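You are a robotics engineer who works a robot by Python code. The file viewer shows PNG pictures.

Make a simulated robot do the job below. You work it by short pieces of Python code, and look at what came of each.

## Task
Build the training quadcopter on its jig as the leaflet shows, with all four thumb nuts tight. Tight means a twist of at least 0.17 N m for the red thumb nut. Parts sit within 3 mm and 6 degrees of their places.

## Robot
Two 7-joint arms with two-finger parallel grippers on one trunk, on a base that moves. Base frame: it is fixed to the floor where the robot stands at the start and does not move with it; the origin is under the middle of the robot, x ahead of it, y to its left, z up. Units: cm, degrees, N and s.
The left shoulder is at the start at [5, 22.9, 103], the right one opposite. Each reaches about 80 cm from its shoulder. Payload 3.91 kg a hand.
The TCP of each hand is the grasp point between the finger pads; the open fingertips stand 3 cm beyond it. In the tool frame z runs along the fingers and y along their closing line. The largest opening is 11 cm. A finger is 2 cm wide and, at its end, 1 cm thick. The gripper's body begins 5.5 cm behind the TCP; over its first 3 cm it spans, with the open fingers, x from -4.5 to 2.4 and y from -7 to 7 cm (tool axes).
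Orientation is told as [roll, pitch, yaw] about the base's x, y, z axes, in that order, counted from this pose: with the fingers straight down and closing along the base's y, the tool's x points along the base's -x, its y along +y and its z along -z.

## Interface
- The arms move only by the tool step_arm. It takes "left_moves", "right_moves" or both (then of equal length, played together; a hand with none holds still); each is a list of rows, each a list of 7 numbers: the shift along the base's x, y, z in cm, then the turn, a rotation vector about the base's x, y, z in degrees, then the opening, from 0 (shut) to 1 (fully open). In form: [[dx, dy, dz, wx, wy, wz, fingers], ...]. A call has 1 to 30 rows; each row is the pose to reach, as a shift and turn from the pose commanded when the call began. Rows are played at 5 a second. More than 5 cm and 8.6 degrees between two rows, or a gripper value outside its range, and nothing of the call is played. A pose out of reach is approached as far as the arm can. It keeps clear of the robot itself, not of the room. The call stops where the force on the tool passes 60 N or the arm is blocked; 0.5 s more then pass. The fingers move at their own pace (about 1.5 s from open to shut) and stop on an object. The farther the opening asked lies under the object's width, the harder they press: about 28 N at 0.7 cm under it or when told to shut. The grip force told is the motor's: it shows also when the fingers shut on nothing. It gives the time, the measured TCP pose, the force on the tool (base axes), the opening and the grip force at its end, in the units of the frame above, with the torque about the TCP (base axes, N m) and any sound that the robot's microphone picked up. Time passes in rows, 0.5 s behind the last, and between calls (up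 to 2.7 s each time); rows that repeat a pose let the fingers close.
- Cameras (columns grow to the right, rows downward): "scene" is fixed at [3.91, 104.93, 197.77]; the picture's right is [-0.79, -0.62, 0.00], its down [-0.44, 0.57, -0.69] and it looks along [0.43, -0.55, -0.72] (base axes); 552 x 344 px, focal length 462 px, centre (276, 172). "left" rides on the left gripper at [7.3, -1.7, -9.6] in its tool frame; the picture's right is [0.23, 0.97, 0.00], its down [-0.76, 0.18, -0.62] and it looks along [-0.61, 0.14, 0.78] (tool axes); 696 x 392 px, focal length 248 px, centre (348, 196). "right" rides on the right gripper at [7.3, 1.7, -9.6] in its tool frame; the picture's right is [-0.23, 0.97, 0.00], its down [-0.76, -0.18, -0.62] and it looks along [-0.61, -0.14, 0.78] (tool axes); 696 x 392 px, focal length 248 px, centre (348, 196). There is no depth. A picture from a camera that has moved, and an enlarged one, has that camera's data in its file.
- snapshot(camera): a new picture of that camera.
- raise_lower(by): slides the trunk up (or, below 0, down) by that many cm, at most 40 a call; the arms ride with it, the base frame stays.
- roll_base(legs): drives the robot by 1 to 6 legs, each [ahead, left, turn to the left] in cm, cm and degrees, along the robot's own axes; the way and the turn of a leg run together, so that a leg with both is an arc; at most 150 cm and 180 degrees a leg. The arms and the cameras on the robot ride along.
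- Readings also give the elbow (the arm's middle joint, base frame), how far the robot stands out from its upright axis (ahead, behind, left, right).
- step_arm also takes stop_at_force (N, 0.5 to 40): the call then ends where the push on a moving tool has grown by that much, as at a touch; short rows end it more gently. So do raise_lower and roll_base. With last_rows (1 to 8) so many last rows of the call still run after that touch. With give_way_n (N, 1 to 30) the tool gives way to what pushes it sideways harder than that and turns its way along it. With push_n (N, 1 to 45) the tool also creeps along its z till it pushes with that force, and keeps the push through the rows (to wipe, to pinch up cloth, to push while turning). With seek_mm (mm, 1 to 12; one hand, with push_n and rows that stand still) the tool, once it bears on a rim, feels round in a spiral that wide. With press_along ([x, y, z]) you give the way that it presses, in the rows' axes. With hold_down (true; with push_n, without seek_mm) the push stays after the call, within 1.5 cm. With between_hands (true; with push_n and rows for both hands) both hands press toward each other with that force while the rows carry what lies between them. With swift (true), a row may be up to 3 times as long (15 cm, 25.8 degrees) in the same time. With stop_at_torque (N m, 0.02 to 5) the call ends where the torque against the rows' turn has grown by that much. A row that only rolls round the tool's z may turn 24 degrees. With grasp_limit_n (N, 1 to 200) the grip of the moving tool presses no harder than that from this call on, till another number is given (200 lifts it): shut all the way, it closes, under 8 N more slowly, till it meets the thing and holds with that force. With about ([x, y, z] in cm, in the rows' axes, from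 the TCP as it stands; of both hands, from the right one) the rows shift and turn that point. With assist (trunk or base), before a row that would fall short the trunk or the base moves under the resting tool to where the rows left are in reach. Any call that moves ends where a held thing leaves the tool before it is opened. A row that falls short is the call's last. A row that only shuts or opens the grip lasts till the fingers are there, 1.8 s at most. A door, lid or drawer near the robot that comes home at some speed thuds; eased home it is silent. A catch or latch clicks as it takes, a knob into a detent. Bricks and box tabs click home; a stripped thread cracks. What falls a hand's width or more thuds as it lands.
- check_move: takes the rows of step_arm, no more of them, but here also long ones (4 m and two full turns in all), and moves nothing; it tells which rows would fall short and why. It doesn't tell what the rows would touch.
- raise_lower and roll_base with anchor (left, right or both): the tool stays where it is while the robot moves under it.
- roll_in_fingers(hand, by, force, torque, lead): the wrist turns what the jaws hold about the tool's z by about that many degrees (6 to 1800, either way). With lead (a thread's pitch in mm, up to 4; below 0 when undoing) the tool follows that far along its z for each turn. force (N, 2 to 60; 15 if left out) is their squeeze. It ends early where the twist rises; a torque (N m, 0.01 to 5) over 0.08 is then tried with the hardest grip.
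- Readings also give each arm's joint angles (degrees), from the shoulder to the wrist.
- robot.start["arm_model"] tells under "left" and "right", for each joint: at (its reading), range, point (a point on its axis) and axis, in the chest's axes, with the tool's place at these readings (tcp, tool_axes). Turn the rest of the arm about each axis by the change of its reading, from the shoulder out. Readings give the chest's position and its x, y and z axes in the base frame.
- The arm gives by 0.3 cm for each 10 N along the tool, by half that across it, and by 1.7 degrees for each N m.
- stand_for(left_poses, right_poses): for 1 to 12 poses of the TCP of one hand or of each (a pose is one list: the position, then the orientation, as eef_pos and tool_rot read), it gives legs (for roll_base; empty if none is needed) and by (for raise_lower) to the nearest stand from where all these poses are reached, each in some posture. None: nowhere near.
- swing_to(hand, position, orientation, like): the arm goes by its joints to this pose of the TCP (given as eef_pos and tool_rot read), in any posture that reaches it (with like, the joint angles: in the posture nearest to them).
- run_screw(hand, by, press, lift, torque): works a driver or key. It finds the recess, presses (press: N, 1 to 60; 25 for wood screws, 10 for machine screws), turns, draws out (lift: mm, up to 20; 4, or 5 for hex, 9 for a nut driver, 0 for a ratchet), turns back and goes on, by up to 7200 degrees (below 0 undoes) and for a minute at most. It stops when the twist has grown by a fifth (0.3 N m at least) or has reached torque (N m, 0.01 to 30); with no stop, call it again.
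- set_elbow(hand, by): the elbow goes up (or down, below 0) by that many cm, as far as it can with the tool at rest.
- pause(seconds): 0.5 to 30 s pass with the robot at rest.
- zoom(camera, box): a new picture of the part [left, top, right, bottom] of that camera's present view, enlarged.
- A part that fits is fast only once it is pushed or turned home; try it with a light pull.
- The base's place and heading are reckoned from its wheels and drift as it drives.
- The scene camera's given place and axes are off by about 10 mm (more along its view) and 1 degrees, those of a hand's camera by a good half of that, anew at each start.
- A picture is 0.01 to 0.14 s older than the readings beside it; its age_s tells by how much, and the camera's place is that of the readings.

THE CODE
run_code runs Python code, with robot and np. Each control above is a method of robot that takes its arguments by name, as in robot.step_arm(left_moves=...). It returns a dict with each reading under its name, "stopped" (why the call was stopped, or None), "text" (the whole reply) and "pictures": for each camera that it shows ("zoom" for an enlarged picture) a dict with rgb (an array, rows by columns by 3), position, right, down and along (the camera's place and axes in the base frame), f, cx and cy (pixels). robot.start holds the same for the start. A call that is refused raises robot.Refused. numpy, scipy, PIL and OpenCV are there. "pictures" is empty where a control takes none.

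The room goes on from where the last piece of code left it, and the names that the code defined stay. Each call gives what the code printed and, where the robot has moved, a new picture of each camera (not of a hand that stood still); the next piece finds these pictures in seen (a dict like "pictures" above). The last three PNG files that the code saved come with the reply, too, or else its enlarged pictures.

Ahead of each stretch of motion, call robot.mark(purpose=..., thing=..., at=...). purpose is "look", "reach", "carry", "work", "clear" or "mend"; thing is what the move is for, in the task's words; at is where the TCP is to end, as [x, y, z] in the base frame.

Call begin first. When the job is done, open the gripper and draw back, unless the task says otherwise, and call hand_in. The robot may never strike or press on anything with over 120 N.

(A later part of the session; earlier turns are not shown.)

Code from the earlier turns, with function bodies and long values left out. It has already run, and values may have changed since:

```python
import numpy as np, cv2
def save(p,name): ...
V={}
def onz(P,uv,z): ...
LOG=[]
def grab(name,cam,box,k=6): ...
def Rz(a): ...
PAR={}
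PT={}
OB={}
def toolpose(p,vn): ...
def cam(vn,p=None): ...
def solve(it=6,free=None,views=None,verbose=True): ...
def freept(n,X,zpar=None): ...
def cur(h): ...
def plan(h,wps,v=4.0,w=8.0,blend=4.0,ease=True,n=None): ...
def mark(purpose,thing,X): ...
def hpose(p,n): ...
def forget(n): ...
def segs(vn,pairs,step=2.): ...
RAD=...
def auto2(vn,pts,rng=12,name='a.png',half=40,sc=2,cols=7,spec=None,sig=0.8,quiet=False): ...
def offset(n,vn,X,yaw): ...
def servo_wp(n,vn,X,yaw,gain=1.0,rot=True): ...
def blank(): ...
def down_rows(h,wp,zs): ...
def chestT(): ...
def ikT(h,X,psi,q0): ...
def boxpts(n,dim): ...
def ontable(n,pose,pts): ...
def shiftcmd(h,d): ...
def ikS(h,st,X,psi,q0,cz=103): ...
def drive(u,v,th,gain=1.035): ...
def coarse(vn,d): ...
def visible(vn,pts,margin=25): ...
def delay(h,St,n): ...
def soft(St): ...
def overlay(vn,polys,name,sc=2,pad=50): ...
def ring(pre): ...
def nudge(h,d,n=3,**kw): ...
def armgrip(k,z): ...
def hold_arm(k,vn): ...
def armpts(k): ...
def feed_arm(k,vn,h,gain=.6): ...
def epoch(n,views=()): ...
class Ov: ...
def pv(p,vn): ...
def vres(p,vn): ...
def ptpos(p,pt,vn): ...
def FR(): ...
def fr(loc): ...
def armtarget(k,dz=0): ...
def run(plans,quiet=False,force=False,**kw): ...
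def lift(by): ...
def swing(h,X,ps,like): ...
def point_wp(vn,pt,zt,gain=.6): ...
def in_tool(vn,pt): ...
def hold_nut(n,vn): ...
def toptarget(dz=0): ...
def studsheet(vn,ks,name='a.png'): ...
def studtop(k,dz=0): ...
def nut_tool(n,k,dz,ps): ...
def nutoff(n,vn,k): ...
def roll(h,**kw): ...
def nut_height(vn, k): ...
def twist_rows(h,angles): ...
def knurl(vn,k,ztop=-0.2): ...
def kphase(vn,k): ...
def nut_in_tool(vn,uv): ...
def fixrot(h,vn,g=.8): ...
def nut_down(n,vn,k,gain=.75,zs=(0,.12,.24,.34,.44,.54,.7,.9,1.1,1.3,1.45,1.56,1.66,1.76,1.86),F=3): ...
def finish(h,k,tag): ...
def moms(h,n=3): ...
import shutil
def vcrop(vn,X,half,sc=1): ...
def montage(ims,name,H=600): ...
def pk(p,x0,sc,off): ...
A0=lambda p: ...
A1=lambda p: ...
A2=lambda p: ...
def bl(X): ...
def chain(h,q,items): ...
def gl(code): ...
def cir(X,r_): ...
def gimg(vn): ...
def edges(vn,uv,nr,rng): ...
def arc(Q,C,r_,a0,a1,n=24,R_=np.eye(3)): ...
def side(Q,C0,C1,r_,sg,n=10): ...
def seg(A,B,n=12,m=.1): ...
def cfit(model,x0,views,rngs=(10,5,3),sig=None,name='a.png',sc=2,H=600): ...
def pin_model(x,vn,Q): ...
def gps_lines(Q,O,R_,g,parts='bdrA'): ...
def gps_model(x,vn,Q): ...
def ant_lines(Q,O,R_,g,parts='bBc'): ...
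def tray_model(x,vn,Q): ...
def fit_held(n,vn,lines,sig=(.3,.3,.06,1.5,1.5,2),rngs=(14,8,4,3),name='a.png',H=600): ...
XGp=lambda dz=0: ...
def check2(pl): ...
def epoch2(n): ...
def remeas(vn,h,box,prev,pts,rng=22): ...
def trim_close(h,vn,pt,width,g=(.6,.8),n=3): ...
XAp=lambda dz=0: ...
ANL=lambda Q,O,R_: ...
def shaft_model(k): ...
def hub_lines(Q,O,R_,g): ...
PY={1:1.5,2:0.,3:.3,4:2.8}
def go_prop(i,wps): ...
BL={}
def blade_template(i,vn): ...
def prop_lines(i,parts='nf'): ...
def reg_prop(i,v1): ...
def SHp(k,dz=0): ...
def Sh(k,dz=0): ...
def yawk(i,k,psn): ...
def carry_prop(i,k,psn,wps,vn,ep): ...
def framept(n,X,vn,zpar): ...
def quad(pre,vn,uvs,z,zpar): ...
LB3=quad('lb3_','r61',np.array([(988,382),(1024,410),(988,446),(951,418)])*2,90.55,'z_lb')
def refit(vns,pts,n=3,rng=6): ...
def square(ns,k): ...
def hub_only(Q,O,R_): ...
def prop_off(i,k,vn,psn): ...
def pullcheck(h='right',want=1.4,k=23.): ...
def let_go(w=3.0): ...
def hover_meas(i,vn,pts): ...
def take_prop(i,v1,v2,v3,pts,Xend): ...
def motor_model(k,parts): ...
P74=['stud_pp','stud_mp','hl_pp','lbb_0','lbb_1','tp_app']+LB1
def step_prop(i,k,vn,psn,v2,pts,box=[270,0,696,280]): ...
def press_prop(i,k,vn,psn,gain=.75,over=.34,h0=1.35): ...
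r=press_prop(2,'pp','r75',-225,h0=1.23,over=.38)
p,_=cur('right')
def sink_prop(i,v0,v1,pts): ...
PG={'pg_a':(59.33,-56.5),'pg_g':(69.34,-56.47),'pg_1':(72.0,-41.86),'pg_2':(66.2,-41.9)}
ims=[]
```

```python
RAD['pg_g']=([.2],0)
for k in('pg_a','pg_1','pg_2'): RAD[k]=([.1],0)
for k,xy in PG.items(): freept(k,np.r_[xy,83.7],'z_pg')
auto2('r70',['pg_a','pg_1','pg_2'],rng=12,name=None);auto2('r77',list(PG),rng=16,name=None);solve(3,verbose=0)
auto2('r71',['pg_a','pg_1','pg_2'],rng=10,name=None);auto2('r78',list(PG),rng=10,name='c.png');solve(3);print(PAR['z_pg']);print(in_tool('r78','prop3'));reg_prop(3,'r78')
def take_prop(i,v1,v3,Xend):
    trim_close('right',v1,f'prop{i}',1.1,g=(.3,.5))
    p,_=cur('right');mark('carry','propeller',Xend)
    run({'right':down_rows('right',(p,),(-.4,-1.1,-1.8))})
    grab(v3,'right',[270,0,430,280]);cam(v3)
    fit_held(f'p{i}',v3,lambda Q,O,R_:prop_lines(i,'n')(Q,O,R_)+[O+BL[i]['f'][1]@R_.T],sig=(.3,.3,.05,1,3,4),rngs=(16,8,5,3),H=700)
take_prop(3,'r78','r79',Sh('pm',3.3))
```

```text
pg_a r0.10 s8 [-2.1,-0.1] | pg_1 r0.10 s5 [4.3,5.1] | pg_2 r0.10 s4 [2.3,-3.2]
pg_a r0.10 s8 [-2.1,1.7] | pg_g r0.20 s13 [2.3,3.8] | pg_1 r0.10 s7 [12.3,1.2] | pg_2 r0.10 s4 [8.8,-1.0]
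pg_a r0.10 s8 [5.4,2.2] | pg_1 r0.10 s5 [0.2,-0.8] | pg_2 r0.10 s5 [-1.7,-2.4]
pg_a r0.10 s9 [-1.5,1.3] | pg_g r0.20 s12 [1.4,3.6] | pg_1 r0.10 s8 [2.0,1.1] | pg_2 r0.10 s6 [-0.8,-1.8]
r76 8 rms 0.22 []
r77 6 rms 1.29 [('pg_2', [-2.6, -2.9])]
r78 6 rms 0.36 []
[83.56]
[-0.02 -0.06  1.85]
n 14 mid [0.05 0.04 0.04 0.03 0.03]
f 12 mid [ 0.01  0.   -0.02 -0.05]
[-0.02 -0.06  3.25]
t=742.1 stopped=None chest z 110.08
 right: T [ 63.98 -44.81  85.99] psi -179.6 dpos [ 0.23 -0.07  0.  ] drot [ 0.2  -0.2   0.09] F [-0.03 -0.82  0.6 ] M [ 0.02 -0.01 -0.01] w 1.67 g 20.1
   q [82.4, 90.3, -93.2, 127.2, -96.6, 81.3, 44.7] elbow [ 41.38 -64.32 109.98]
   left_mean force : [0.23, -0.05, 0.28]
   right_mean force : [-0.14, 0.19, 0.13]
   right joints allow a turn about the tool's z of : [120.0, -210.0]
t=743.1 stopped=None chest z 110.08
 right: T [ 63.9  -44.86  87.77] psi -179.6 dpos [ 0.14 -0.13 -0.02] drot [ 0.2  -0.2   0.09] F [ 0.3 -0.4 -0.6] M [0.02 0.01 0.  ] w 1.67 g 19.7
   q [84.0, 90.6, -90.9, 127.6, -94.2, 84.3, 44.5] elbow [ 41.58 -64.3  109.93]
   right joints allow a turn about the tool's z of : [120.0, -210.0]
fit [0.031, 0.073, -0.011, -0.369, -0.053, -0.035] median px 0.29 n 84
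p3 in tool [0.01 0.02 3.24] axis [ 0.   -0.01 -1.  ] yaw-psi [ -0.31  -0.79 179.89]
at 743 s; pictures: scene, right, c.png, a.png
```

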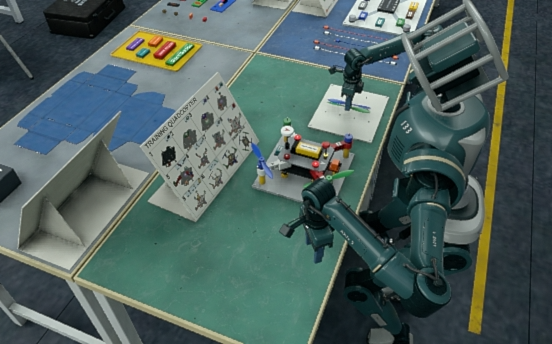

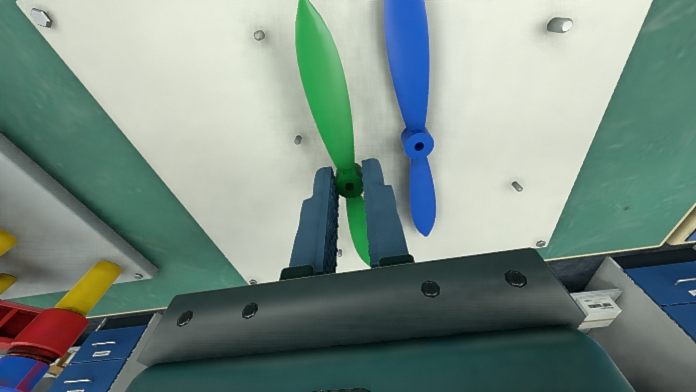

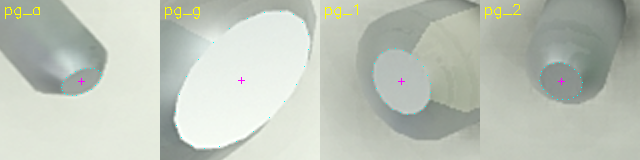

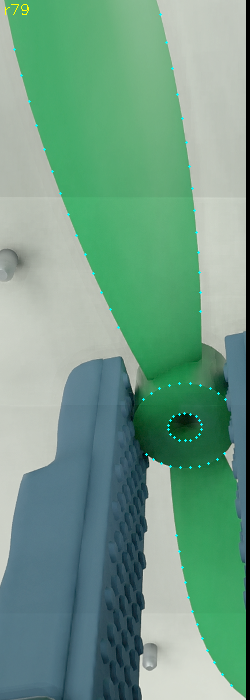

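```python
for k in PG:
    X=PT[k](PAR).copy();PAR.pop('P_'+k);freept(k,X)
PAR.pop('z_pg')
solve(3,verbose=0)
for vn in('r77','r78'): auto2(vn,list(PG),rng=4,name=None,quiet=True)
solve(3);print([PAR['P_'+k] for k in PG]);reg_prop(3,'r78')
fit_held('p3','r79',lambda Q,O,R_:prop_lines(3,'n')(Q,O,R_)+[O+BL[3]['f'][1]@R_.T],sig=(.3,.3,.05,1,3,4),rngs=(16,8,5,3),name=None)
p,_=cur('right')
carry_prop(3,'pm',-135,lambda X,ps:[([p[0]+2.5,p[1]+4,99.5],-172),([X[0],X[1],100.6],ps)],'r80','m')
```

```text
r76 8 rms 0.22 []
r77 6 rms 0.94 []
r78 6 rms 0.49 []
[array([ 59.36, -56.44,  83.74]), array([ 69.33, -56.41,  83.81]), array([ 71.95, -41.89,  83.48]), array([ 66.12, -41.93,  83.47])]
n 14 mid [0.04 0.03 0.03 0.02 0.02]
f 12 mid [ 0.01  0.   -0.02 -0.05]
[-0.01 -0.06  3.24]
fit [0.028, 0.067, -0.005, -0.004, -0.047, -0.032] median px 0.29 n 84
p3 in tool [0.02 0.01 3.23] axis [ 0. -0. -1.] yaw-psi [ -0.35  -0.16 179.97]
[ 79.79 -19.82  97.84] -135.01596664794548 [ 0.23 -0.09] 44.958129413728464
[[  64.   -44.3   89.  -178.9]
 [  64.6  -43.4   91.6 -177.2]
 [  65.3  -42.2   95.2 -174.8]
 [  66.3  -40.6   98.6 -171.9]
 [  68.3  -37.6   99.7 -166.4]
 [  70.4  -34.3   99.8 -160.6]
 [  72.5  -31.   100.  -154.9]
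 [  74.6  -27.8  100.2 -149.1]
 [  76.7  -24.5  100.4 -143.3]
 [  78.9  -21.2  100.4 -137.5]
 [  79.8  -19.8   99.  -135. ]
 [  79.8  -19.8   97.8 -135. ]]
t=746.1 stopped=None chest z 110.08
 right: T [ 80.11 -19.76  97.79] psi -135.0 dpos [ 0.33  0.06 -0.05] drot [-0.3   0.01  0.01] F [-0.26 -0.55 -0.3 ] M [ 0.    0.01 -0.02] w 1.67 g 19.7
   q [96.5, 32.4, -87.1, 86.5, -85.0, 96.7, 17.2] elbow [ 64.18 -45.12 113.  ]
   right joints allow a turn about the tool's z of : [150.0, -190.0]
at 746 s; pictures: scene, right, a.png
```

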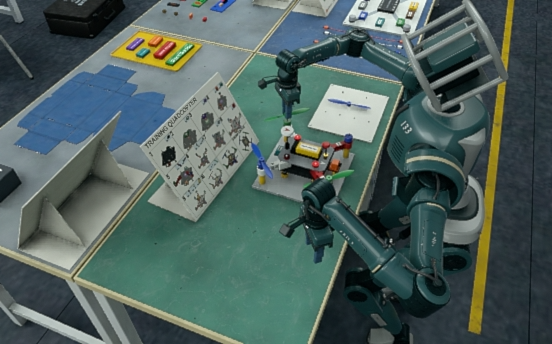

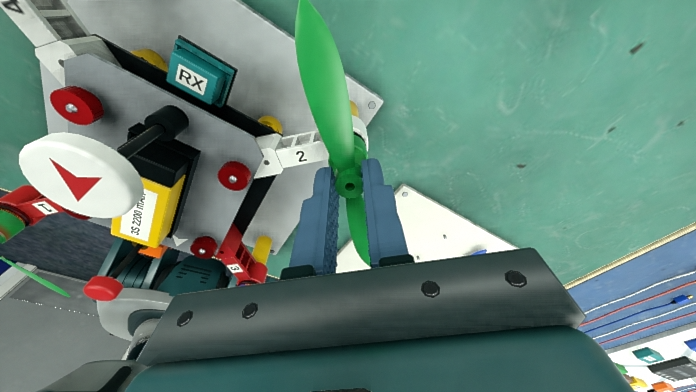

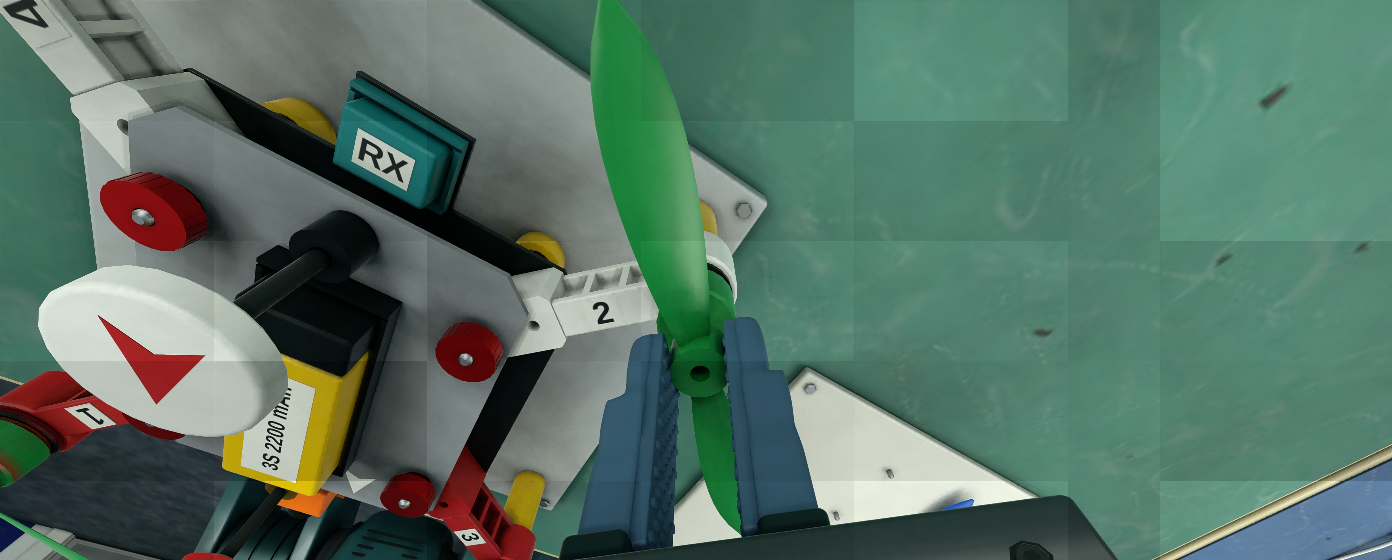

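```python
P80=['stud_pm','stud_pp','stud_mm','hl_pm','lbb_0','lbb_1','lbb_2','tp_amm']+LB3
auto2('r80',P80,rng=24,name='b.png',cols=6);solve(3)
prop_off(3,'pm','r80',-135)
T_=ptpos(PAR,'sh_pm','r80');overlay('r80',[cir(T_-[0,0,1.2],1.39),cir(T_-[0,0,1.1],1.29)],'c.png',2,30)
```

```text
stud_pm r0.15 s11 [9.3,0.7] | stud_pp r0.15 s13 [16.0,3.4] | stud_mm r0.15 s12 [8.9,-0.4] | hl_pm r0.24 s13 [8.1,0.7] | lbb_0 r0.00 s16 [12.1,0.3] | lbb_1 r0.00 s16 [11.3,0.1] | lbb_2 r0.00 s16 [11.9,0.8] | tp_amm r0.00 s14 [8.2,0.1] | lb3_0 r0.00 s21 [7.5,-0.5] | lb3_1 r0.00 s20 [7.5,-0.3] | lb3_2 r0.00 s21 [7.1,-0.2] | lb3_3 r0.00 s20 [7.1,-0.5]
r77 6 rms 0.94 []
r78 6 rms 0.49 []
r80 12 rms 0.18 []
fit [0.006, 0.0, -0.007, 0.086, -0.003, -0.001] median px 0.23 n 84
p3 in tool [0.03 0.01 3.22] axis [ 0. -0. -1.] yaw-psi [ -0.35  -0.02 179.97]
p3 minus target: [0.21 0.03 1.63] rot [-0.19  0.06 -0.12]
df [-0.   -0.01 -0.36] tool-cmd [0.22 0.04 0.02]
at 746 s; pictures: b.png, a.png, c.png
```

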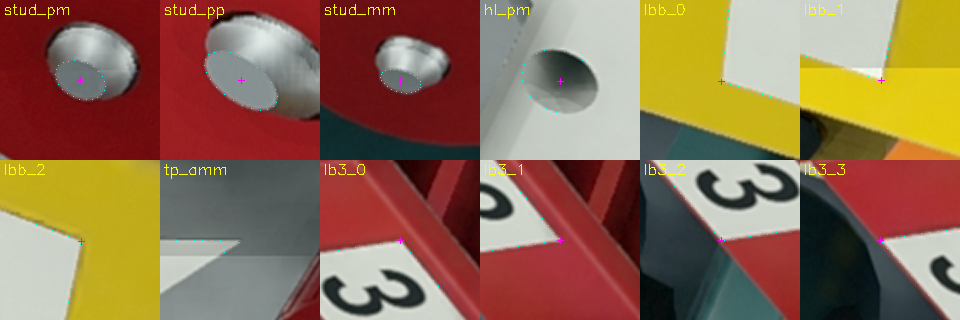

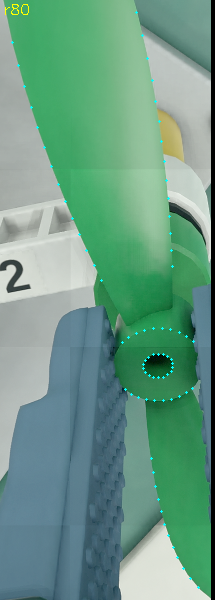

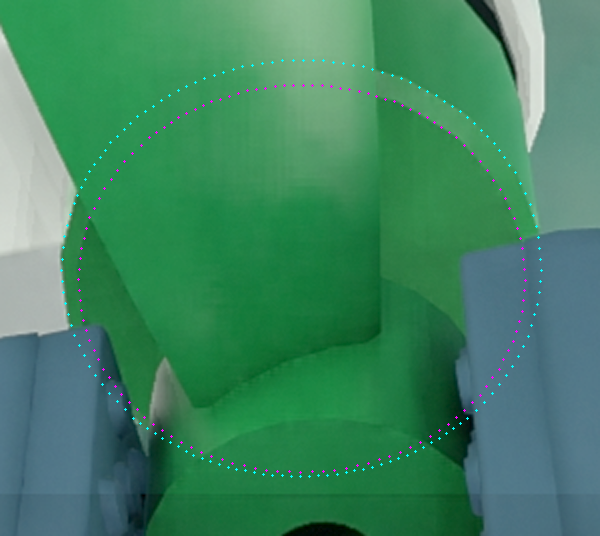

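```python
step_prop(3,'pm','r80',-135,'r81',P80,[0,0,430,290])
```

```text
t=746.8 stopped=None chest z 110.08
 right: T [ 79.8  -20.    97.56] psi -135.0 dpos [ 0.2  -0.15 -0.03] drot [-0.46  0.06 -0.09] F [ 0.25  0.86 -0.2 ] M [0.03 0.03 0.02] w 1.67 g 19.9
   q [96.2, 32.9, -87.2, 87.4, -85.1, 96.5, 17.6] elbow [ 64.31 -45.05 113.13]
   right joints allow a turn about the tool's z of : [150.0, -190.0]
stud_pm r0.15 s10 [-1.8,8.1] | stud_pp r0.15 s12 [-4.0,9.1] | stud_mm r0.15 s12 [-1.8,7.0] | hl_pm r0.24 s12 [-1.3,7.4] | lbb_0 r0.00 s16 [-2.9,8.1] | lbb_1 r0.00 s16 [-2.4,8.2] | lbb_2 r0.00 s17 [-2.5,8.8] | tp_amm r0.00 s13 [-1.2,6.5] | lb3_0 r0.00 s20 [-1.2,6.0] | lb3_1 r0.00 s20 [-1.2,6.1] | lb3_2 r0.00 s20 [-1.7,6.2] | lb3_3 r0.00 s20 [-1.7,6.0]
r78 6 rms 0.49 []
r80 12 rms 0.18 []
r81 12 rms 0.19 []
fit [0.004, 0.0, -0.004, 0.057, 0.018, 0.01] median px 0.23 n 84
p3 in tool [0.03 0.01 3.22] axis [ 0.  0. -1.] yaw-psi [ -0.32   0.07 179.97]
p3 minus target: [-0.02 -0.13  1.36] rot [-0.14  0.07 -0.09]
df [-0.01 -0.01 -0.38] tool-cmd [ 0.16 -0.1   0.  ]
at 747 s; pictures: scene, b.png, a.png
```

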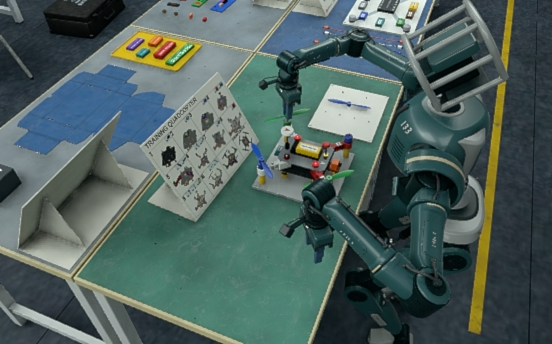

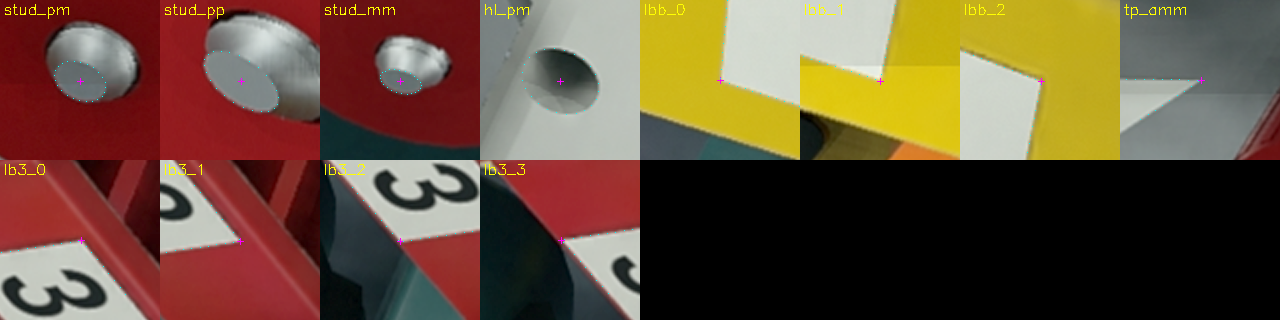

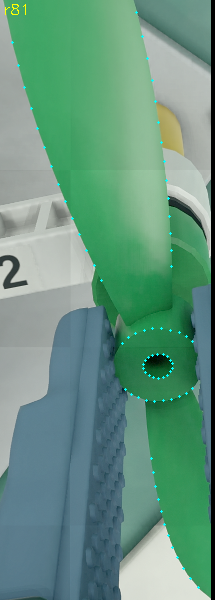

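```python
r=press_prop(3,'pm','r81',-135,gain=.7,h0=1.35,over=.38)
P82=['stud_pm','stud_pp','stud_mm','hl_pm','lbb_1','lbb_2','tp_amm']+LB3
grab('r82','right',[0,0,430,290]);cam('r82');auto2('r82',P82,rng=24,name='b.png',cols=6);solve(3);prop_off(3,'pm','r82',-135)
if r.get('heard')=='snap' and not r['stopped']: pullcheck(want=2.2)
```

```text
t=749.8 stopped=None chest z 110.09
 right: T [ 79.83 -19.75  96.25] psi -134.8 dpos [0.22 0.01 0.4 ] drot [-0.2  -0.24  0.04] F [ 3.87 -0.29  8.3 ] M [-0.06  0.01 -0.02] w 1.67 g 19.6
   q [94.8, 33.2, -87.5, 88.2, -86.4, 94.7, 17.6] elbow [ 64.05 -45.39 112.55]
   left_mean force : [-0.36, -0.22, -0.22]
   right_mean force : [3.82, 0.65, 8.26]
   right joints allow a turn about the tool's z of : [150.0, -190.0]
   heard : snap
stud_pm r0.15 s11 [4.4,-0.5] | stud_pp r0.15 s12 [11.6,2.1] | stud_mm r0.15 s12 [4.1,-1.4] | hl_pm r0.24 s11 [3.3,-0.0] | lbb_1 r0.00 s16 [1.6,23.7] | lbb_2 r0.00 s18 [7.0,-0.8] | tp_amm r0.00 s14 [4.5,-0.7] | lb3_0 r0.00 s21 [3.0,-1.2] | lb3_1 r0.00 s20 [3.0,-1.0] | lb3_2 r0.00 s22 [2.5,-0.9] | lb3_3 r0.00 s22 [2.5,-1.1]
r80 12 rms 0.23 []
r81 12 rms 0.20 []
r82 11 rms 6.63 [('lbb_1', [4.4, -30.7])]
fit [-0.006, -0.0, 0.002, 0.03, -0.368, -0.009] median px 0.30 n 84
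p3 in tool [0.02 0.01 3.22] axis [ 0.01  0.   -1.  ] yaw-psi [ -0.9    0.12 179.97]
p3 minus target: [-0.    0.01  0.03] rot [-0.   -0.09  0.19]
df [-0.01 -0.01 -0.39] tool-cmd [ 0.14 -0.07  0.41]
pull [3.34, 0.78, 1.18] rise 0.00 heard None
pull [3.16, 1.18, -2.67] rise 0.00 heard None
at 752 s; pictures: scene, right, b.png, a.png
```

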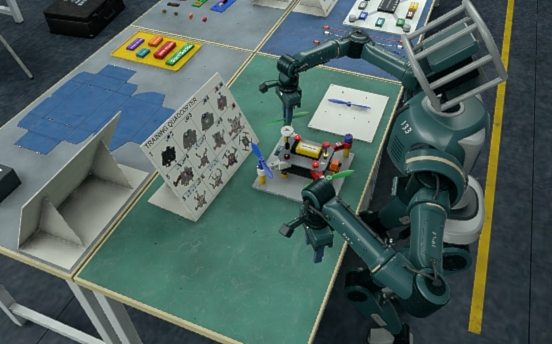

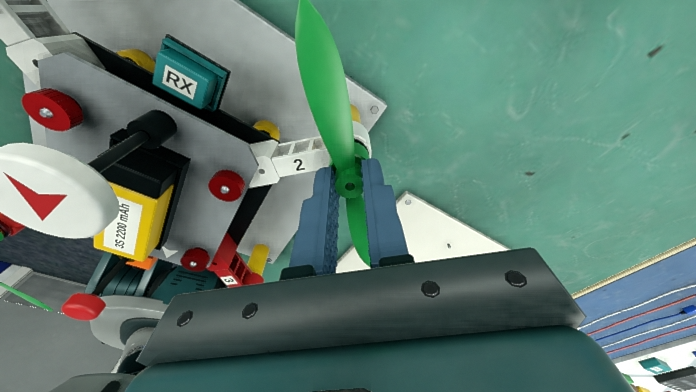

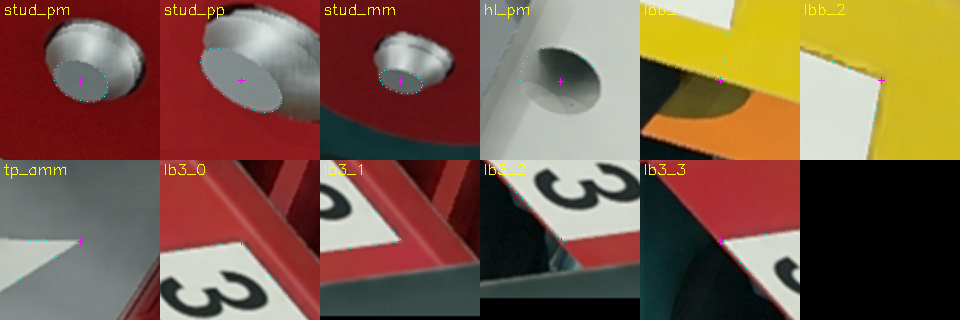

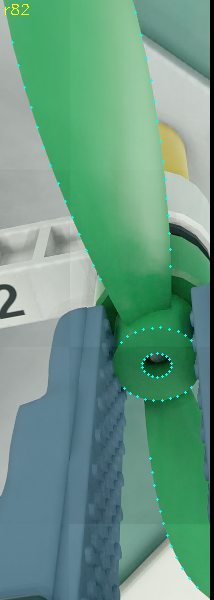

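```python
OB['r82'].pop('lbb_1');solve(3,verbose=0)
p,_=cur('right');mark('clear','propeller',p+[0,0,4])
r=run({'right':plan('right',[(p+[.08,-.01,-.08],None,3.0)],n=1)},quiet=True);print('heard',r.get('heard'),r['right_width'],r['right_wrist_force'])
p,_=cur('right')
go_prop(4,[(p+[0,0,4.2],-136,3.0,(0,0)),([68,-43,98],-168,3.0)])
hover_meas(4,'r83',['prop4','pg_a','pg_g','pg_1','pg_2'])
```

```text
heard None 2.96 [0.1, -0.3, 0.2]
[[  79.7  -19.8   97.7 -135.2]
 [  79.4  -20.4  100.1 -136.8]
 [  77.7  -23.8  100.1 -141.6]
 [  75.9  -27.2   99.7 -146.3]
 [  74.2  -30.6   99.4 -150.9]
 [  72.5  -34.    99.  -155.6]
 [  70.8  -37.4   98.6 -160.3]
 [  69.1  -40.8   98.2 -165. ]
 [  67.5  -44.    97.  -169.5]
 [  66.   -46.7   94.7 -173.4]
 [  64.8  -49.    92.  -176.8]
 [  64.7  -49.3   89.5 -177.2]
 [  64.7  -49.3   88.4 -177.2]]
t=755.4 stopped=None chest z 110.04
 right: T [ 64.62 -49.29  88.26] psi -176.8 dpos [-0.04  0.02 -0.14] drot [-0.1  -0.01  0.39] F [-0.2   0.37  0.1 ] M [-0.02 -0.   -0.02] w 2.96 g 0.1
   q [86.3, 94.9, -91.9, 122.3, -92.7, 85.2, 31.9] elbow [ 39.04 -64.98 110.28]
   right joints allow a turn about the tool's z of : [140.0, -200.0]
prop4 r0.29 s9 [-0.7,-5.1] | pg_a r0.10 s9 [-0.5,-4.0] | pg_g r0.20 s9 [-1.4,-5.0] | pg_1 r0.10 s10 [0.6,-5.7] | pg_2 r0.10 s6 [-1.5,-6.0]
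r77 6 rms 1.08 [('pg_2', [-1.9, -2.7])]
r81 12 rms 0.16 []
r82 10 rms 0.22 []
r83 5 rms 0.37 []
[0.14 0.   4.09] [-0.14 -0.   -0.1 ]
at 755 s; pictures: scene, right, b.png
```

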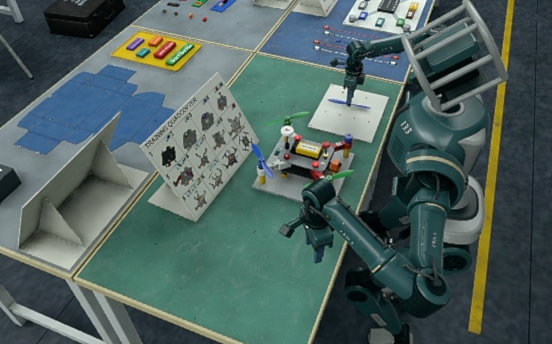

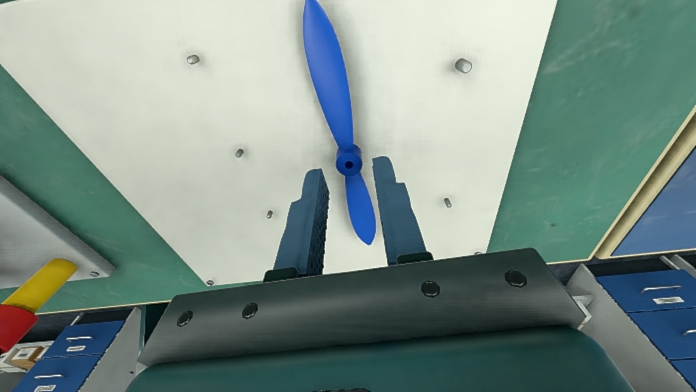

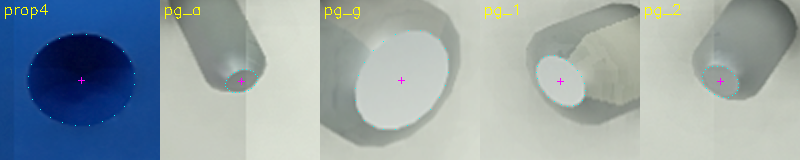

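```python
OB['r77'].pop('pg_2');solve(2,verbose=0)
def sink_prop(i,v0,v1,pts):
    fixrot('right',v0);t,Rt=toolpose(PAR,v0);pc,_=cur('right');c=PT[f'prop{i}'](PAR)
    wr=pc+(np.r_[c[:2],86.13]-t)*[.6,.6,1]
    run({'right':plan('right',[(wr,-180+PY[i],None,(0,0))],v=.8)})
    grab(v1,'right',[150,0,530,280]);cam(v1)
    auto2(v1,pts[:1],rng=24,name=None);solve(2,verbose=0)
    auto2(v1,pts,rng=8,name='b.png');solve(3);print(in_tool(v1,f'prop{i}'));reg_prop(i,v1)
sink_prop(4,'r83','r84',['prop4','pg_a','pg_g','pg_1','pg_2'])
```

```text
t=756.7 stopped=None chest z 110.04
 right: T [ 64.85 -49.27  86.45] psi -177.3 dpos [0.1  0.04 0.23] drot [ 0.1   0.   -0.11] F [-0.44 -0.08  0.1 ] M [ 0.03 -0.01 -0.02] w 2.96 g 0.0
   q [84.0, 94.2, -93.6, 121.3, -94.6, 81.6, 32.4] elbow [ 39.12 -64.83 109.8 ]
   right joints allow a turn about the tool's z of : [140.0, -200.0]
prop4 r0.29 s8 [-7.2,-1.0]
prop4 r0.29 s8 [-0.1,-0.0] | pg_a r0.10 s9 [0.9,-0.6] | pg_g r0.20 s9 [-0.1,-1.9] | pg_1 r0.10 s10 [-2.2,0.2] | pg_2 r0.10 s8 [-0.9,0.6]
r82 10 rms 0.23 []
r83 5 rms 0.14 []
r84 5 rms 0.09 []
[-0.08 -0.09  2.11]
n 14 mid [-0.02 -0.02 -0.02 -0.01  0.  ]
f 12 mid [-0.01 -0.01  0.01  0.04]
[-0.08 -0.09  3.52]
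at 757 s; pictures: scene, right, b.png
```

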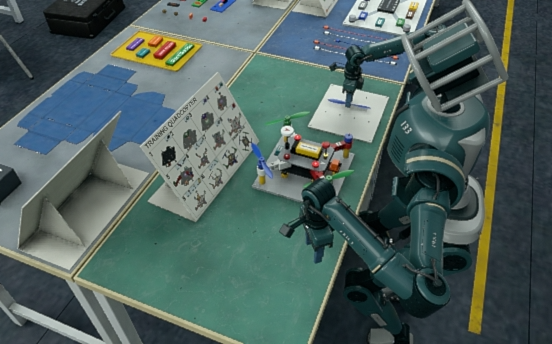

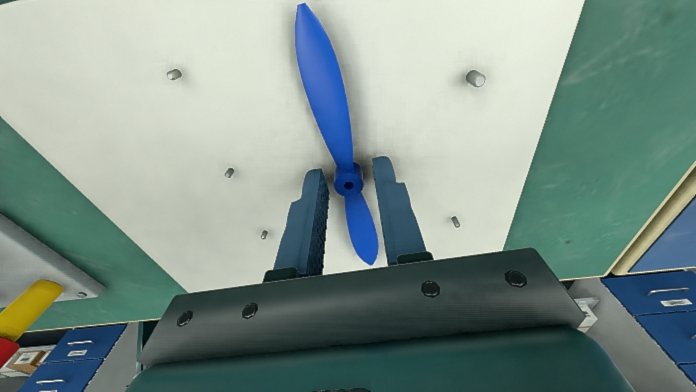

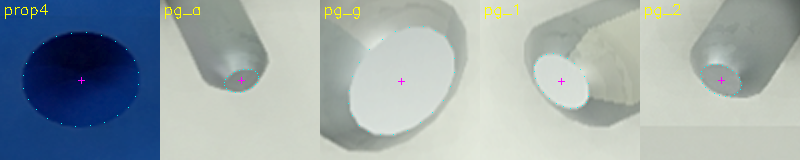

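```python
take_prop(4,'r84','r85',Sh('mm',3.5));shutil.copy('a.png','c.png')
p,_=cur('right')
carry_prop(4,'mm',-225,lambda X,ps:[([p[0]-1.2,p[1]+5,99.8],-186),([X[0],X[1],100.9],ps)],'r86','n')
```

```text
t=757.9 stopped=None chest z 110.04
 right: T [ 64.82 -49.27  86.46] psi -177.3 dpos [0.1  0.   0.24] drot [ 0.1   0.   -0.11] F [ 0.23 -0.28  0.5 ] M [0.   0.   0.02] w 1.66 g 19.8
   q [84.0, 94.2, -93.6, 121.3, -94.6, 81.6, 32.4] elbow [ 39.12 -64.83 109.8 ]
   left_mean force : [0.02, 0.13, -0.19]
   right_mean force : [0.38, 0.1, 0.21]
   right joints allow a turn about the tool's z of : [140.0, -200.0]
t=758.8 stopped=None chest z 110.04
 right: T [ 64.79 -49.3   88.17] psi -177.3 dpos [ 0.07 -0.03  0.15] drot [ 0.1   0.   -0.11] F [-0.25 -0.86  0.1 ] M [0.04 0.04 0.02] w 1.66 g 19.8
   q [85.3, 94.6, -91.3, 121.8, -92.8, 84.6, 32.2] elbow [ 39.31 -64.82 110.14]
   right joints allow a turn about the tool's z of : [140.0, -200.0]
fit [0.001, 0.102, 0.01, -0.37, -0.15, -0.064] median px 0.27 n 84
p4 in tool [-0.08  0.02  3.54] axis [ 0.   -0.01 -1.  ] yaw-psi [   0.27    0.65 -179.79]
[ 57.28 -19.83  98.15] -225.24895638974104 [ 0.17 -0.41] -45.03804115216607
[[  64.6  -48.7   89.3 -178.1]
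 [  64.3  -47.7   91.8 -180. ]
 [  64.   -46.1   95.4 -182.7]
 [  63.5  -44.2   98.8 -186. ]
 [  62.6  -40.7  100.  -191.8]
 [  61.6  -36.8  100.1 -198. ]
 [  60.6  -33.   100.3 -204.1]
 [  59.7  -29.2  100.5 -210.2]
 [  58.7  -25.4  100.7 -216.4]
 [  57.7  -21.5  100.7 -222.5]
 [  57.3  -19.8   99.3 -225.2]
 [  57.3  -19.8   98.1 -225.2]]
t=761.8 stopped=None chest z 110.28
 right: T [ 57.35 -19.76  98.03] psi 134.8 dpos [ 0.07  0.07 -0.12] drot [0.04 0.34 0.03] F [ 0.99 -0.18 -0.9 ] M [ 0.01 -0.01 -0.01] w 1.66 g 19.6
   q [104.0, 41.2, -87.8, 135.5, -74.6, 90.3, 147.3] elbow [ 61.55 -49.72 116.47]
   right joints allow a turn about the tool's z of : [30.0, -320.0]
at 762 s; pictures: scene, right, c.png, a.png
```

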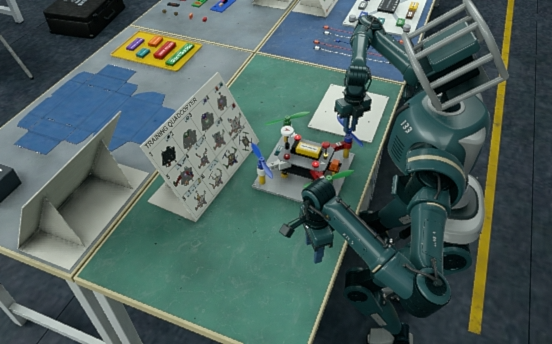

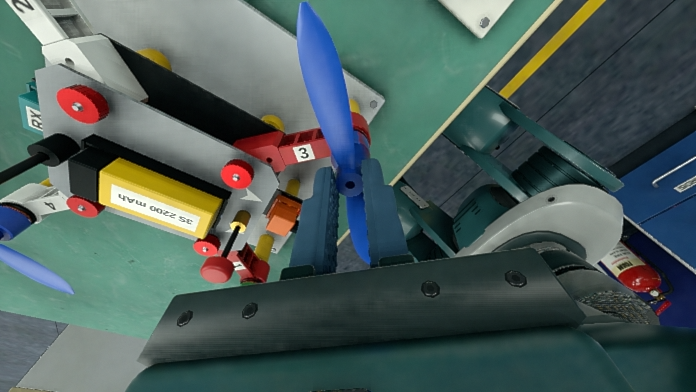

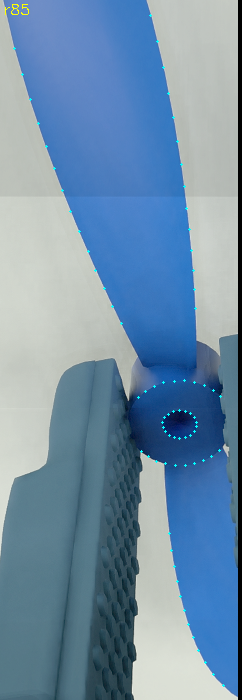

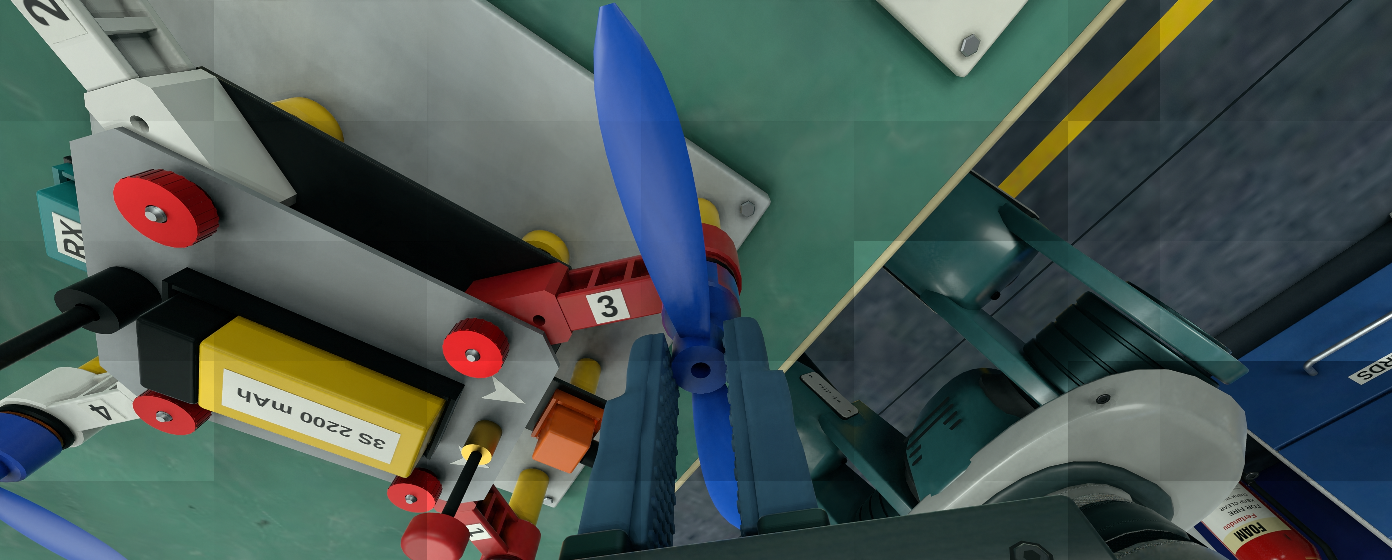

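```python
def remeas2(vn,pts,first,box=None):
    if box: grab(vn,'right',box)
    cam(vn);auto2(vn,first,rng=24,name=None);solve(2,verbose=0);auto2(vn,pts,rng=7,name='b.png',cols=7);solve(3)
P86=['stud_mm','stud_pm','stud_mp','stud_pp','tp_amt','tp_amp','tp_amn','lbb_1','lbb_2']+LB3
remeas2('r86',P86,['stud_mm','stud_pm','tp_amt','lb3_0','lb3_2'])
prop_off(4,'mm','r86',-225)
T_=ptpos(PAR,'sh_mm','r86');overlay('r86',[cir(T_-[0,0,1.2],1.39),cir(T_-[0,0,1.1],1.29)],'c.png',2,30)
```

```text
stud_mm r0.15 s19 [-1.0,-4.4] | stud_pm r0.15 s17 [-3.9,-6.2] | tp_amt r0.00 s13 [-0.7,-3.4] | lb3_0 r0.00 s19 [-0.0,-4.8] | lb3_2 r0.00 s18 [-0.3,-4.7]
stud_mm r0.15 s19 [-0.0,0.1] | stud_pm r0.15 s17 [-0.1,-0.1] | stud_mp r0.15 s15 [0.1,0.8] | stud_pp r0.15 s16 [-0.0,0.7] | tp_amt r0.00 s13 [-0.1,-0.2] | tp_amp r0.00 s13 [0.5,-0.0] | tp_amn r0.00 s13 [-0.0,-0.0] | lbb_1 r0.00 s15 [-0.1,0.3] | lbb_2 r0.00 s15 [-0.0,0.4] | lb3_0 r0.00 s19 [0.3,-0.0] | lb3_1 r0.00 s19 [-0.1,0.1] | lb3_2 r0.00 s18 [-0.2,-0.1] | lb3_3 r0.00 s18 [0.2,-0.2]
r83 5 rms 0.14 []
r84 5 rms 0.09 []
r86 13 rms 0.21 []
fit [0.013, -0.001, -0.014, 0.082, -0.04, 0.018] median px 0.23 n 84
p4 in tool [-0.07  0.02  3.52] axis [ 0.   -0.01 -1.  ] yaw-psi [   0.33    0.52 -179.81]
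p4 minus target: [0.01 0.09 1.55] rot [ 0.08  0.33 -0.  ]
df [-0.01 -0.01 -0.34] tool-cmd [ 0.03  0.09 -0.07]
at 762 s; pictures: b.png, a.png, c.png
```

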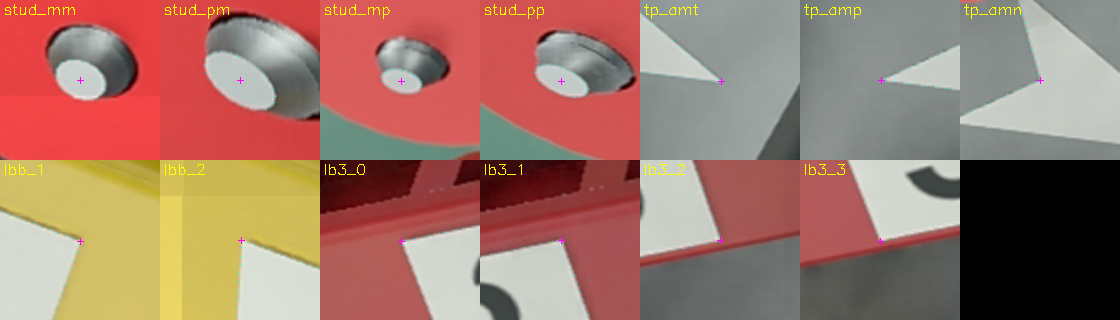

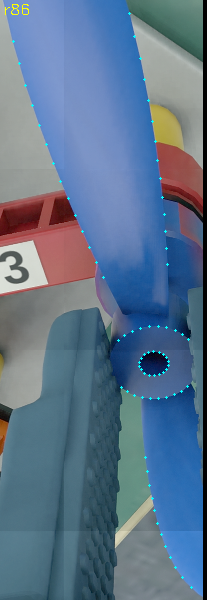

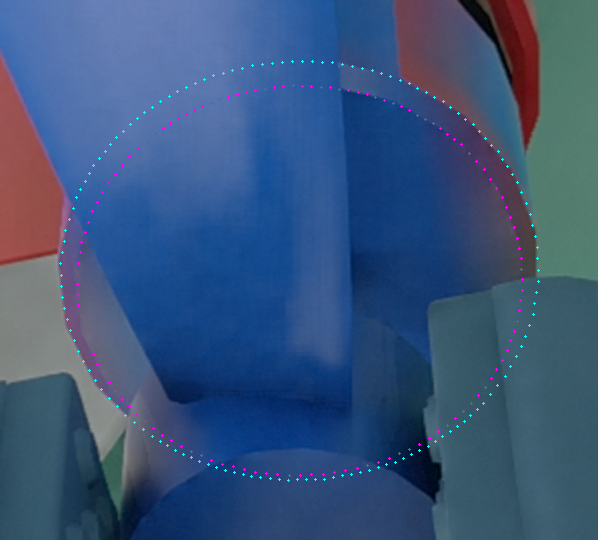

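```python
r=press_prop(4,'mm','r86',-225,gain=.7,h0=1.35,over=.38)
remeas2('r87',['stud_mm','stud_pm','stud_mp','tp_amt','tp_amp','tp_amn','lbb_1','lbb_2']+LB3,['stud_mm','tp_amt','lb3_0','lb3_2'],[0,0,430,290]);prop_off(4,'mm','r87',-225)
if r.get('heard')=='snap' and not r['stopped']: pullcheck(want=2.0)
```

```text
t=764.8 stopped=None chest z 110.25
 right: T [ 57.3  -19.89  96.58] psi 134.4 dpos [ 0.04 -0.    0.36] drot [ 0.24  0.29 -0.37] F [-2.76  1.63  7.8 ] M [-0.03  0.07 -0.01] w 1.66 g 19.8
   q [102.2, 41.7, -89.5, 136.6, -77.9, 89.0, 148.1] elbow [ 61.95 -49.52 115.44]
   left_mean force : [0.2, -0.2, 0.05]
   right_mean force : [-3.03, 1.18, 7.11]
   right joints allow a turn about the tool's z of : [20.0, -320.0]
   heard : snap
stud_mm r0.15 s19 [0.7,0.7] | tp_amt r0.00 s13 [0.8,0.5] | lb3_0 r0.00 s19 [1.4,0.3] | lb3_2 r0.00 s19 [1.1,0.3]
stud_mm r0.15 s19 [-0.1,0.1] | stud_pm r0.15 s17 [-0.9,0.1] | stud_mp r0.15 s15 [0.4,0.5] | tp_amt r0.00 s13 [-0.0,-0.0] | tp_amp r0.00 s13 [0.3,-0.0] | tp_amn r0.00 s12 [-0.1,0.1] | lbb_1 r0.00 s15 [-0.2,0.3] | lbb_2 r0.00 s16 [0.1,0.6] | lb3_0 r0.00 s19 [0.2,-0.0] | lb3_1 r0.00 s20 [-0.1,0.1] | lb3_2 r0.00 s19 [-0.1,-0.1] | lb3_3 r0.00 s19 [0.2,-0.2]
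r84 5 rms 0.09 []
r86 13 rms 0.18 []
r87 12 rms 0.18 []
fit [0.003, 0.0, -0.004, 0.023, 0.035, 0.0] median px 0.17 n 84
p4 in tool [-0.07  0.02  3.52] axis [ 0.   -0.01 -1.  ] yaw-psi [   0.28    0.48 -179.81]
p4 minus target: [ 0.01 -0.01  0.05] rot [ 0.26 -0.04 -0.46]
df [-0.01 -0.01 -0.33] tool-cmd [0.03 0.03 0.36]
pull [0.01, 1.0, -2.57] rise 0.00 heard None
at 766 s; pictures: scene, right, b.png, a.png
```

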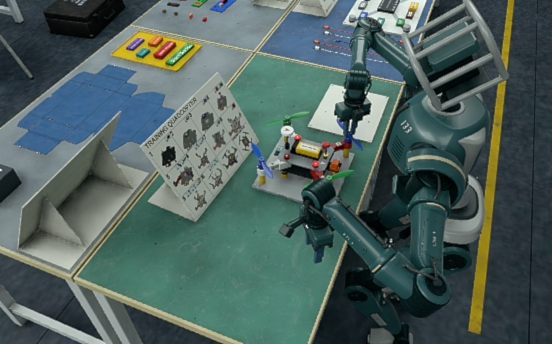

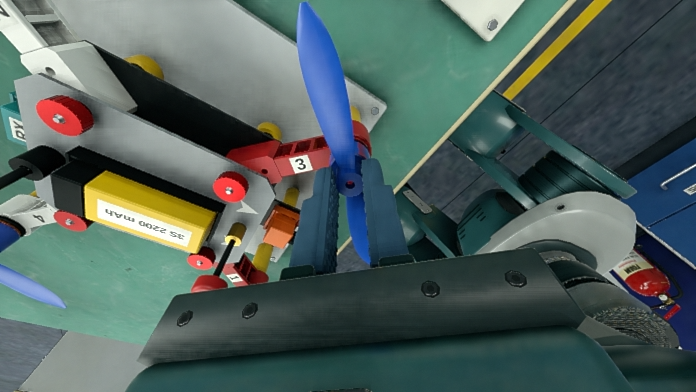

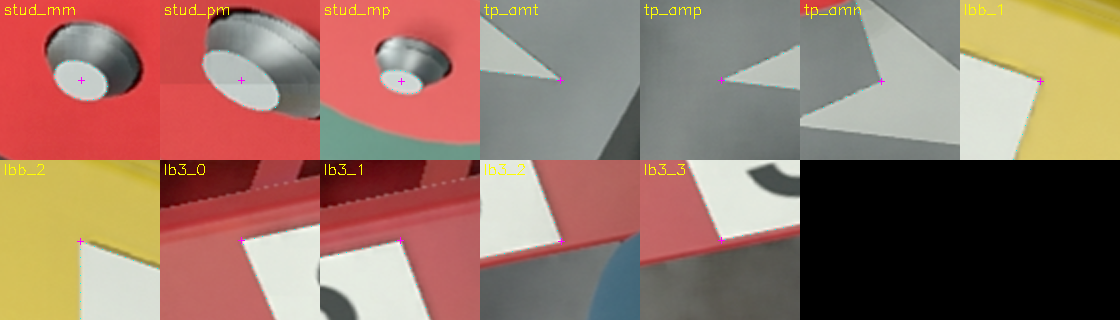

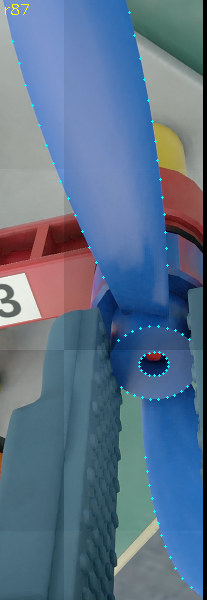

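```python
let_go()
p,_=cur('right');XE=np.array([63,-36,111.])
St=plan('right',[(p+[0,0,6],None,3.0,(0,0)),(XE,-180,6.0)],v=3.5,blend=2.5)
mark('clear','propeller',XE)
r=run({'right':St})
grab('r88','right',[0,0,380,280]);save(V['r88']['rgb'][::1,::1],'a.png')
grab('s2','scene',[235,95,385,225]);save(V['s2']['rgb'],'b.png')
```

```text
heard None 3.0 [0.1, -0.6, -0.1]
t=769.3 stopped=None chest z 110.36
 right: T [ 62.96 -36.17 110.95] psi 180.0 dpos [-0.04 -0.17 -0.05] drot [ 0.    0.2  -0.02] F [-0.72 -0.31  0.6 ] M [-0.    0.02  0.01] w 6.01 g 0.0
   q [114.7, 68.1, -76.9, 120.2, -61.5, 115.3, 67.3] elbow [ 51.03 -60.   116.71]
   right joints allow a turn about the tool's z of : [110.0, -240.0]
at 769 s; pictures: scene, right, b.png
```

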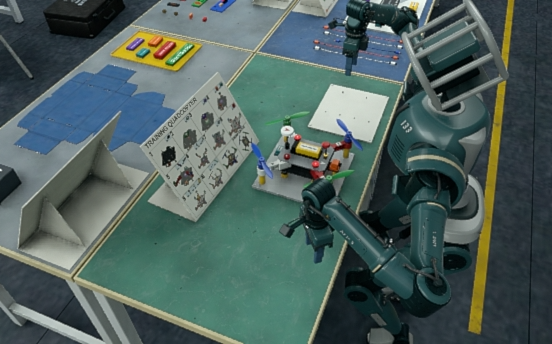

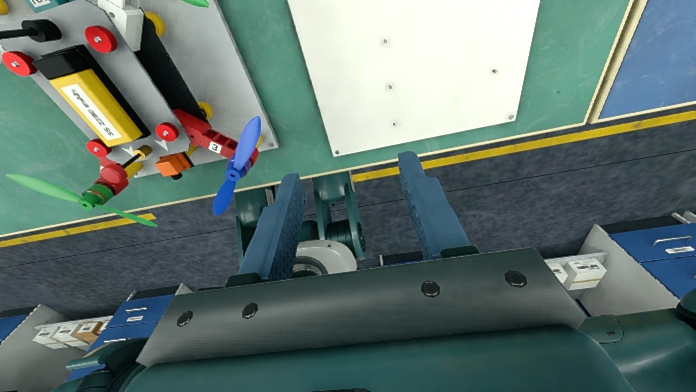

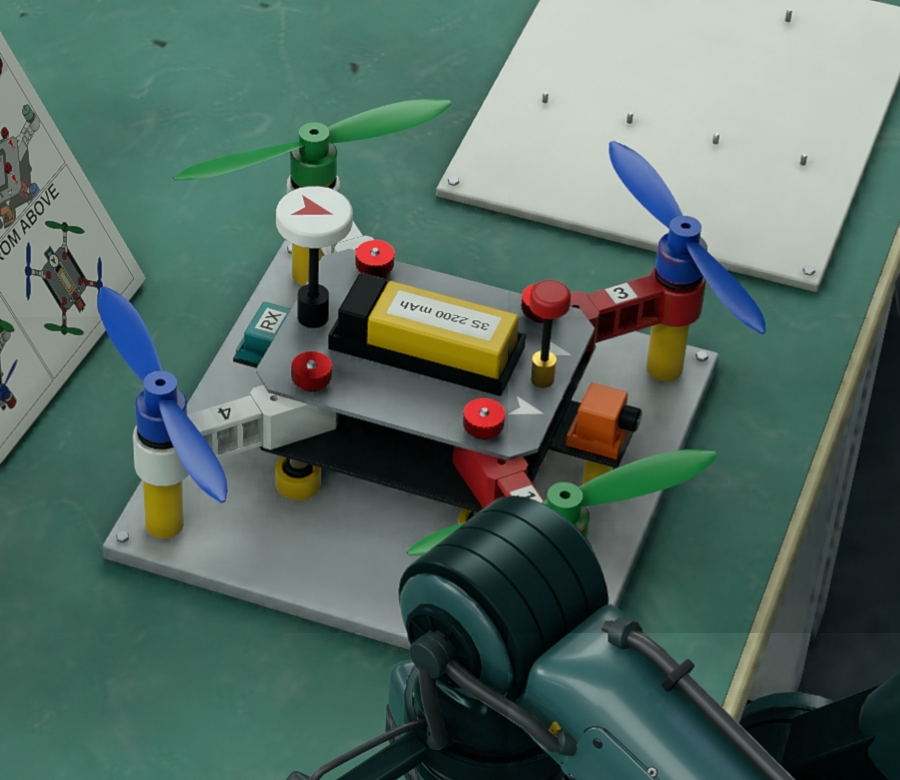

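```python
print([(r_['t'],r_['heard']) for r_ in LOG if r_.get('heard')])
Q=cam('s2')
for k,(c,t1,t2) in {'pm':((314,131),(174,179),(452,103)),'mm':((685,226),(612,143),(762,332)),'pp':((161,381),(101,288),(224,501)),'mp':((565,493),(408,553),(716,455))}.items():
    a_,b_=onz(Q,t1,93.8),onz(Q,t2,93.8);print(k,'blade angle %.1f'%(np.degrees(np.arctan2(*(a_-b_)[1::-1]))%180),'want %.1f'%(yawk(0,k,0)%180),'span %.1f'%np.linalg.norm(a_-b_),'hub off',(onz(Q,c,94.4)-Sh(k,1.4)).round(2))
remeas2('r88',['stud_mm','stud_pm','stud_mp','stud_pp','lbb_1','lbb_2']+LB3,['stud_mm','stud_pm','lb3_0','lb3_2'])
pl=[cir(Sh(k,1.4),.895) for k in('mp','mm')]+[[Sh(k,.8)+Rz(yawk(0,k,0))@np.array([s*8.93,0,0]) for s in(1,-1)] for k in('mp','mm')]+[cir(XAp(0),.64),cir(XAp(1.6),.64),cir(XAp(6.5),1.05),cir(XGp(0),.89),cir(XGp(1.8),.89)]
overlay('r88',pl,'a.png',1,30)
print(LOG[-1]['left_width'],LOG[-1]['right_width'],FR())
```

```text
[(63.1, 'snap'), (77.1, 'snap'), (79.1, 'pop'), (669.2, 'snap'), (678.1, 'snap'), (695.0, 'snap'), (695.9, 'pop'), (699.1, 'snap'), (714.3, 'snap'), (732.4, 'snap'), (749.8, 'snap'), (764.8, 'snap')]
pm blade angle 45.0 want 45.0 span 17.9 hub off [ 0.05 -0.16 -0.01]
mm blade angle 134.6 want 135.0 span 17.6 hub off [ 0.05 -0.06 -0.01]
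pp blade angle 135.3 want 135.0 span 17.8 hub off [-0.02 -0.19 -0.01]
mp blade angle 45.0 want 45.0 span 17.7 hub off [ 0.02 -0.21 -0.01]
stud_mm r0.15 s16 [3.2,-0.5] | stud_pm r0.15 s16 [4.4,-0.0] | lb3_0 r0.00 s18 [2.8,-0.7] | lb3_2 r0.00 s19 [2.7,-0.5]
stud_mm r0.15 s16 [-0.0,-0.0] | stud_pm r0.15 s16 [-0.0,-0.0] | stud_mp r0.15 s16 [-0.1,0.5] | stud_pp r0.15 s18 [0.1,0.4] | lbb_1 r0.00 s11 [0.1,0.1] | lbb_2 r0.00 s12 [-0.0,0.1] | lb3_0 r0.00 s18 [-0.0,-0.2] | lb3_1 r0.00 s18 [0.1,-0.1] | lb3_2 r0.00 s19 [0.1,-0.0] | lb3_3 r0.00 s19 [0.1,0.1]
r86 13 rms 0.19 []
r87 12 rms 0.19 []
r88 10 rms 0.13 []
4.88 6.01 [68.56 -8.41  0.02]
at 769 s; pictures: b.png, a.png
```

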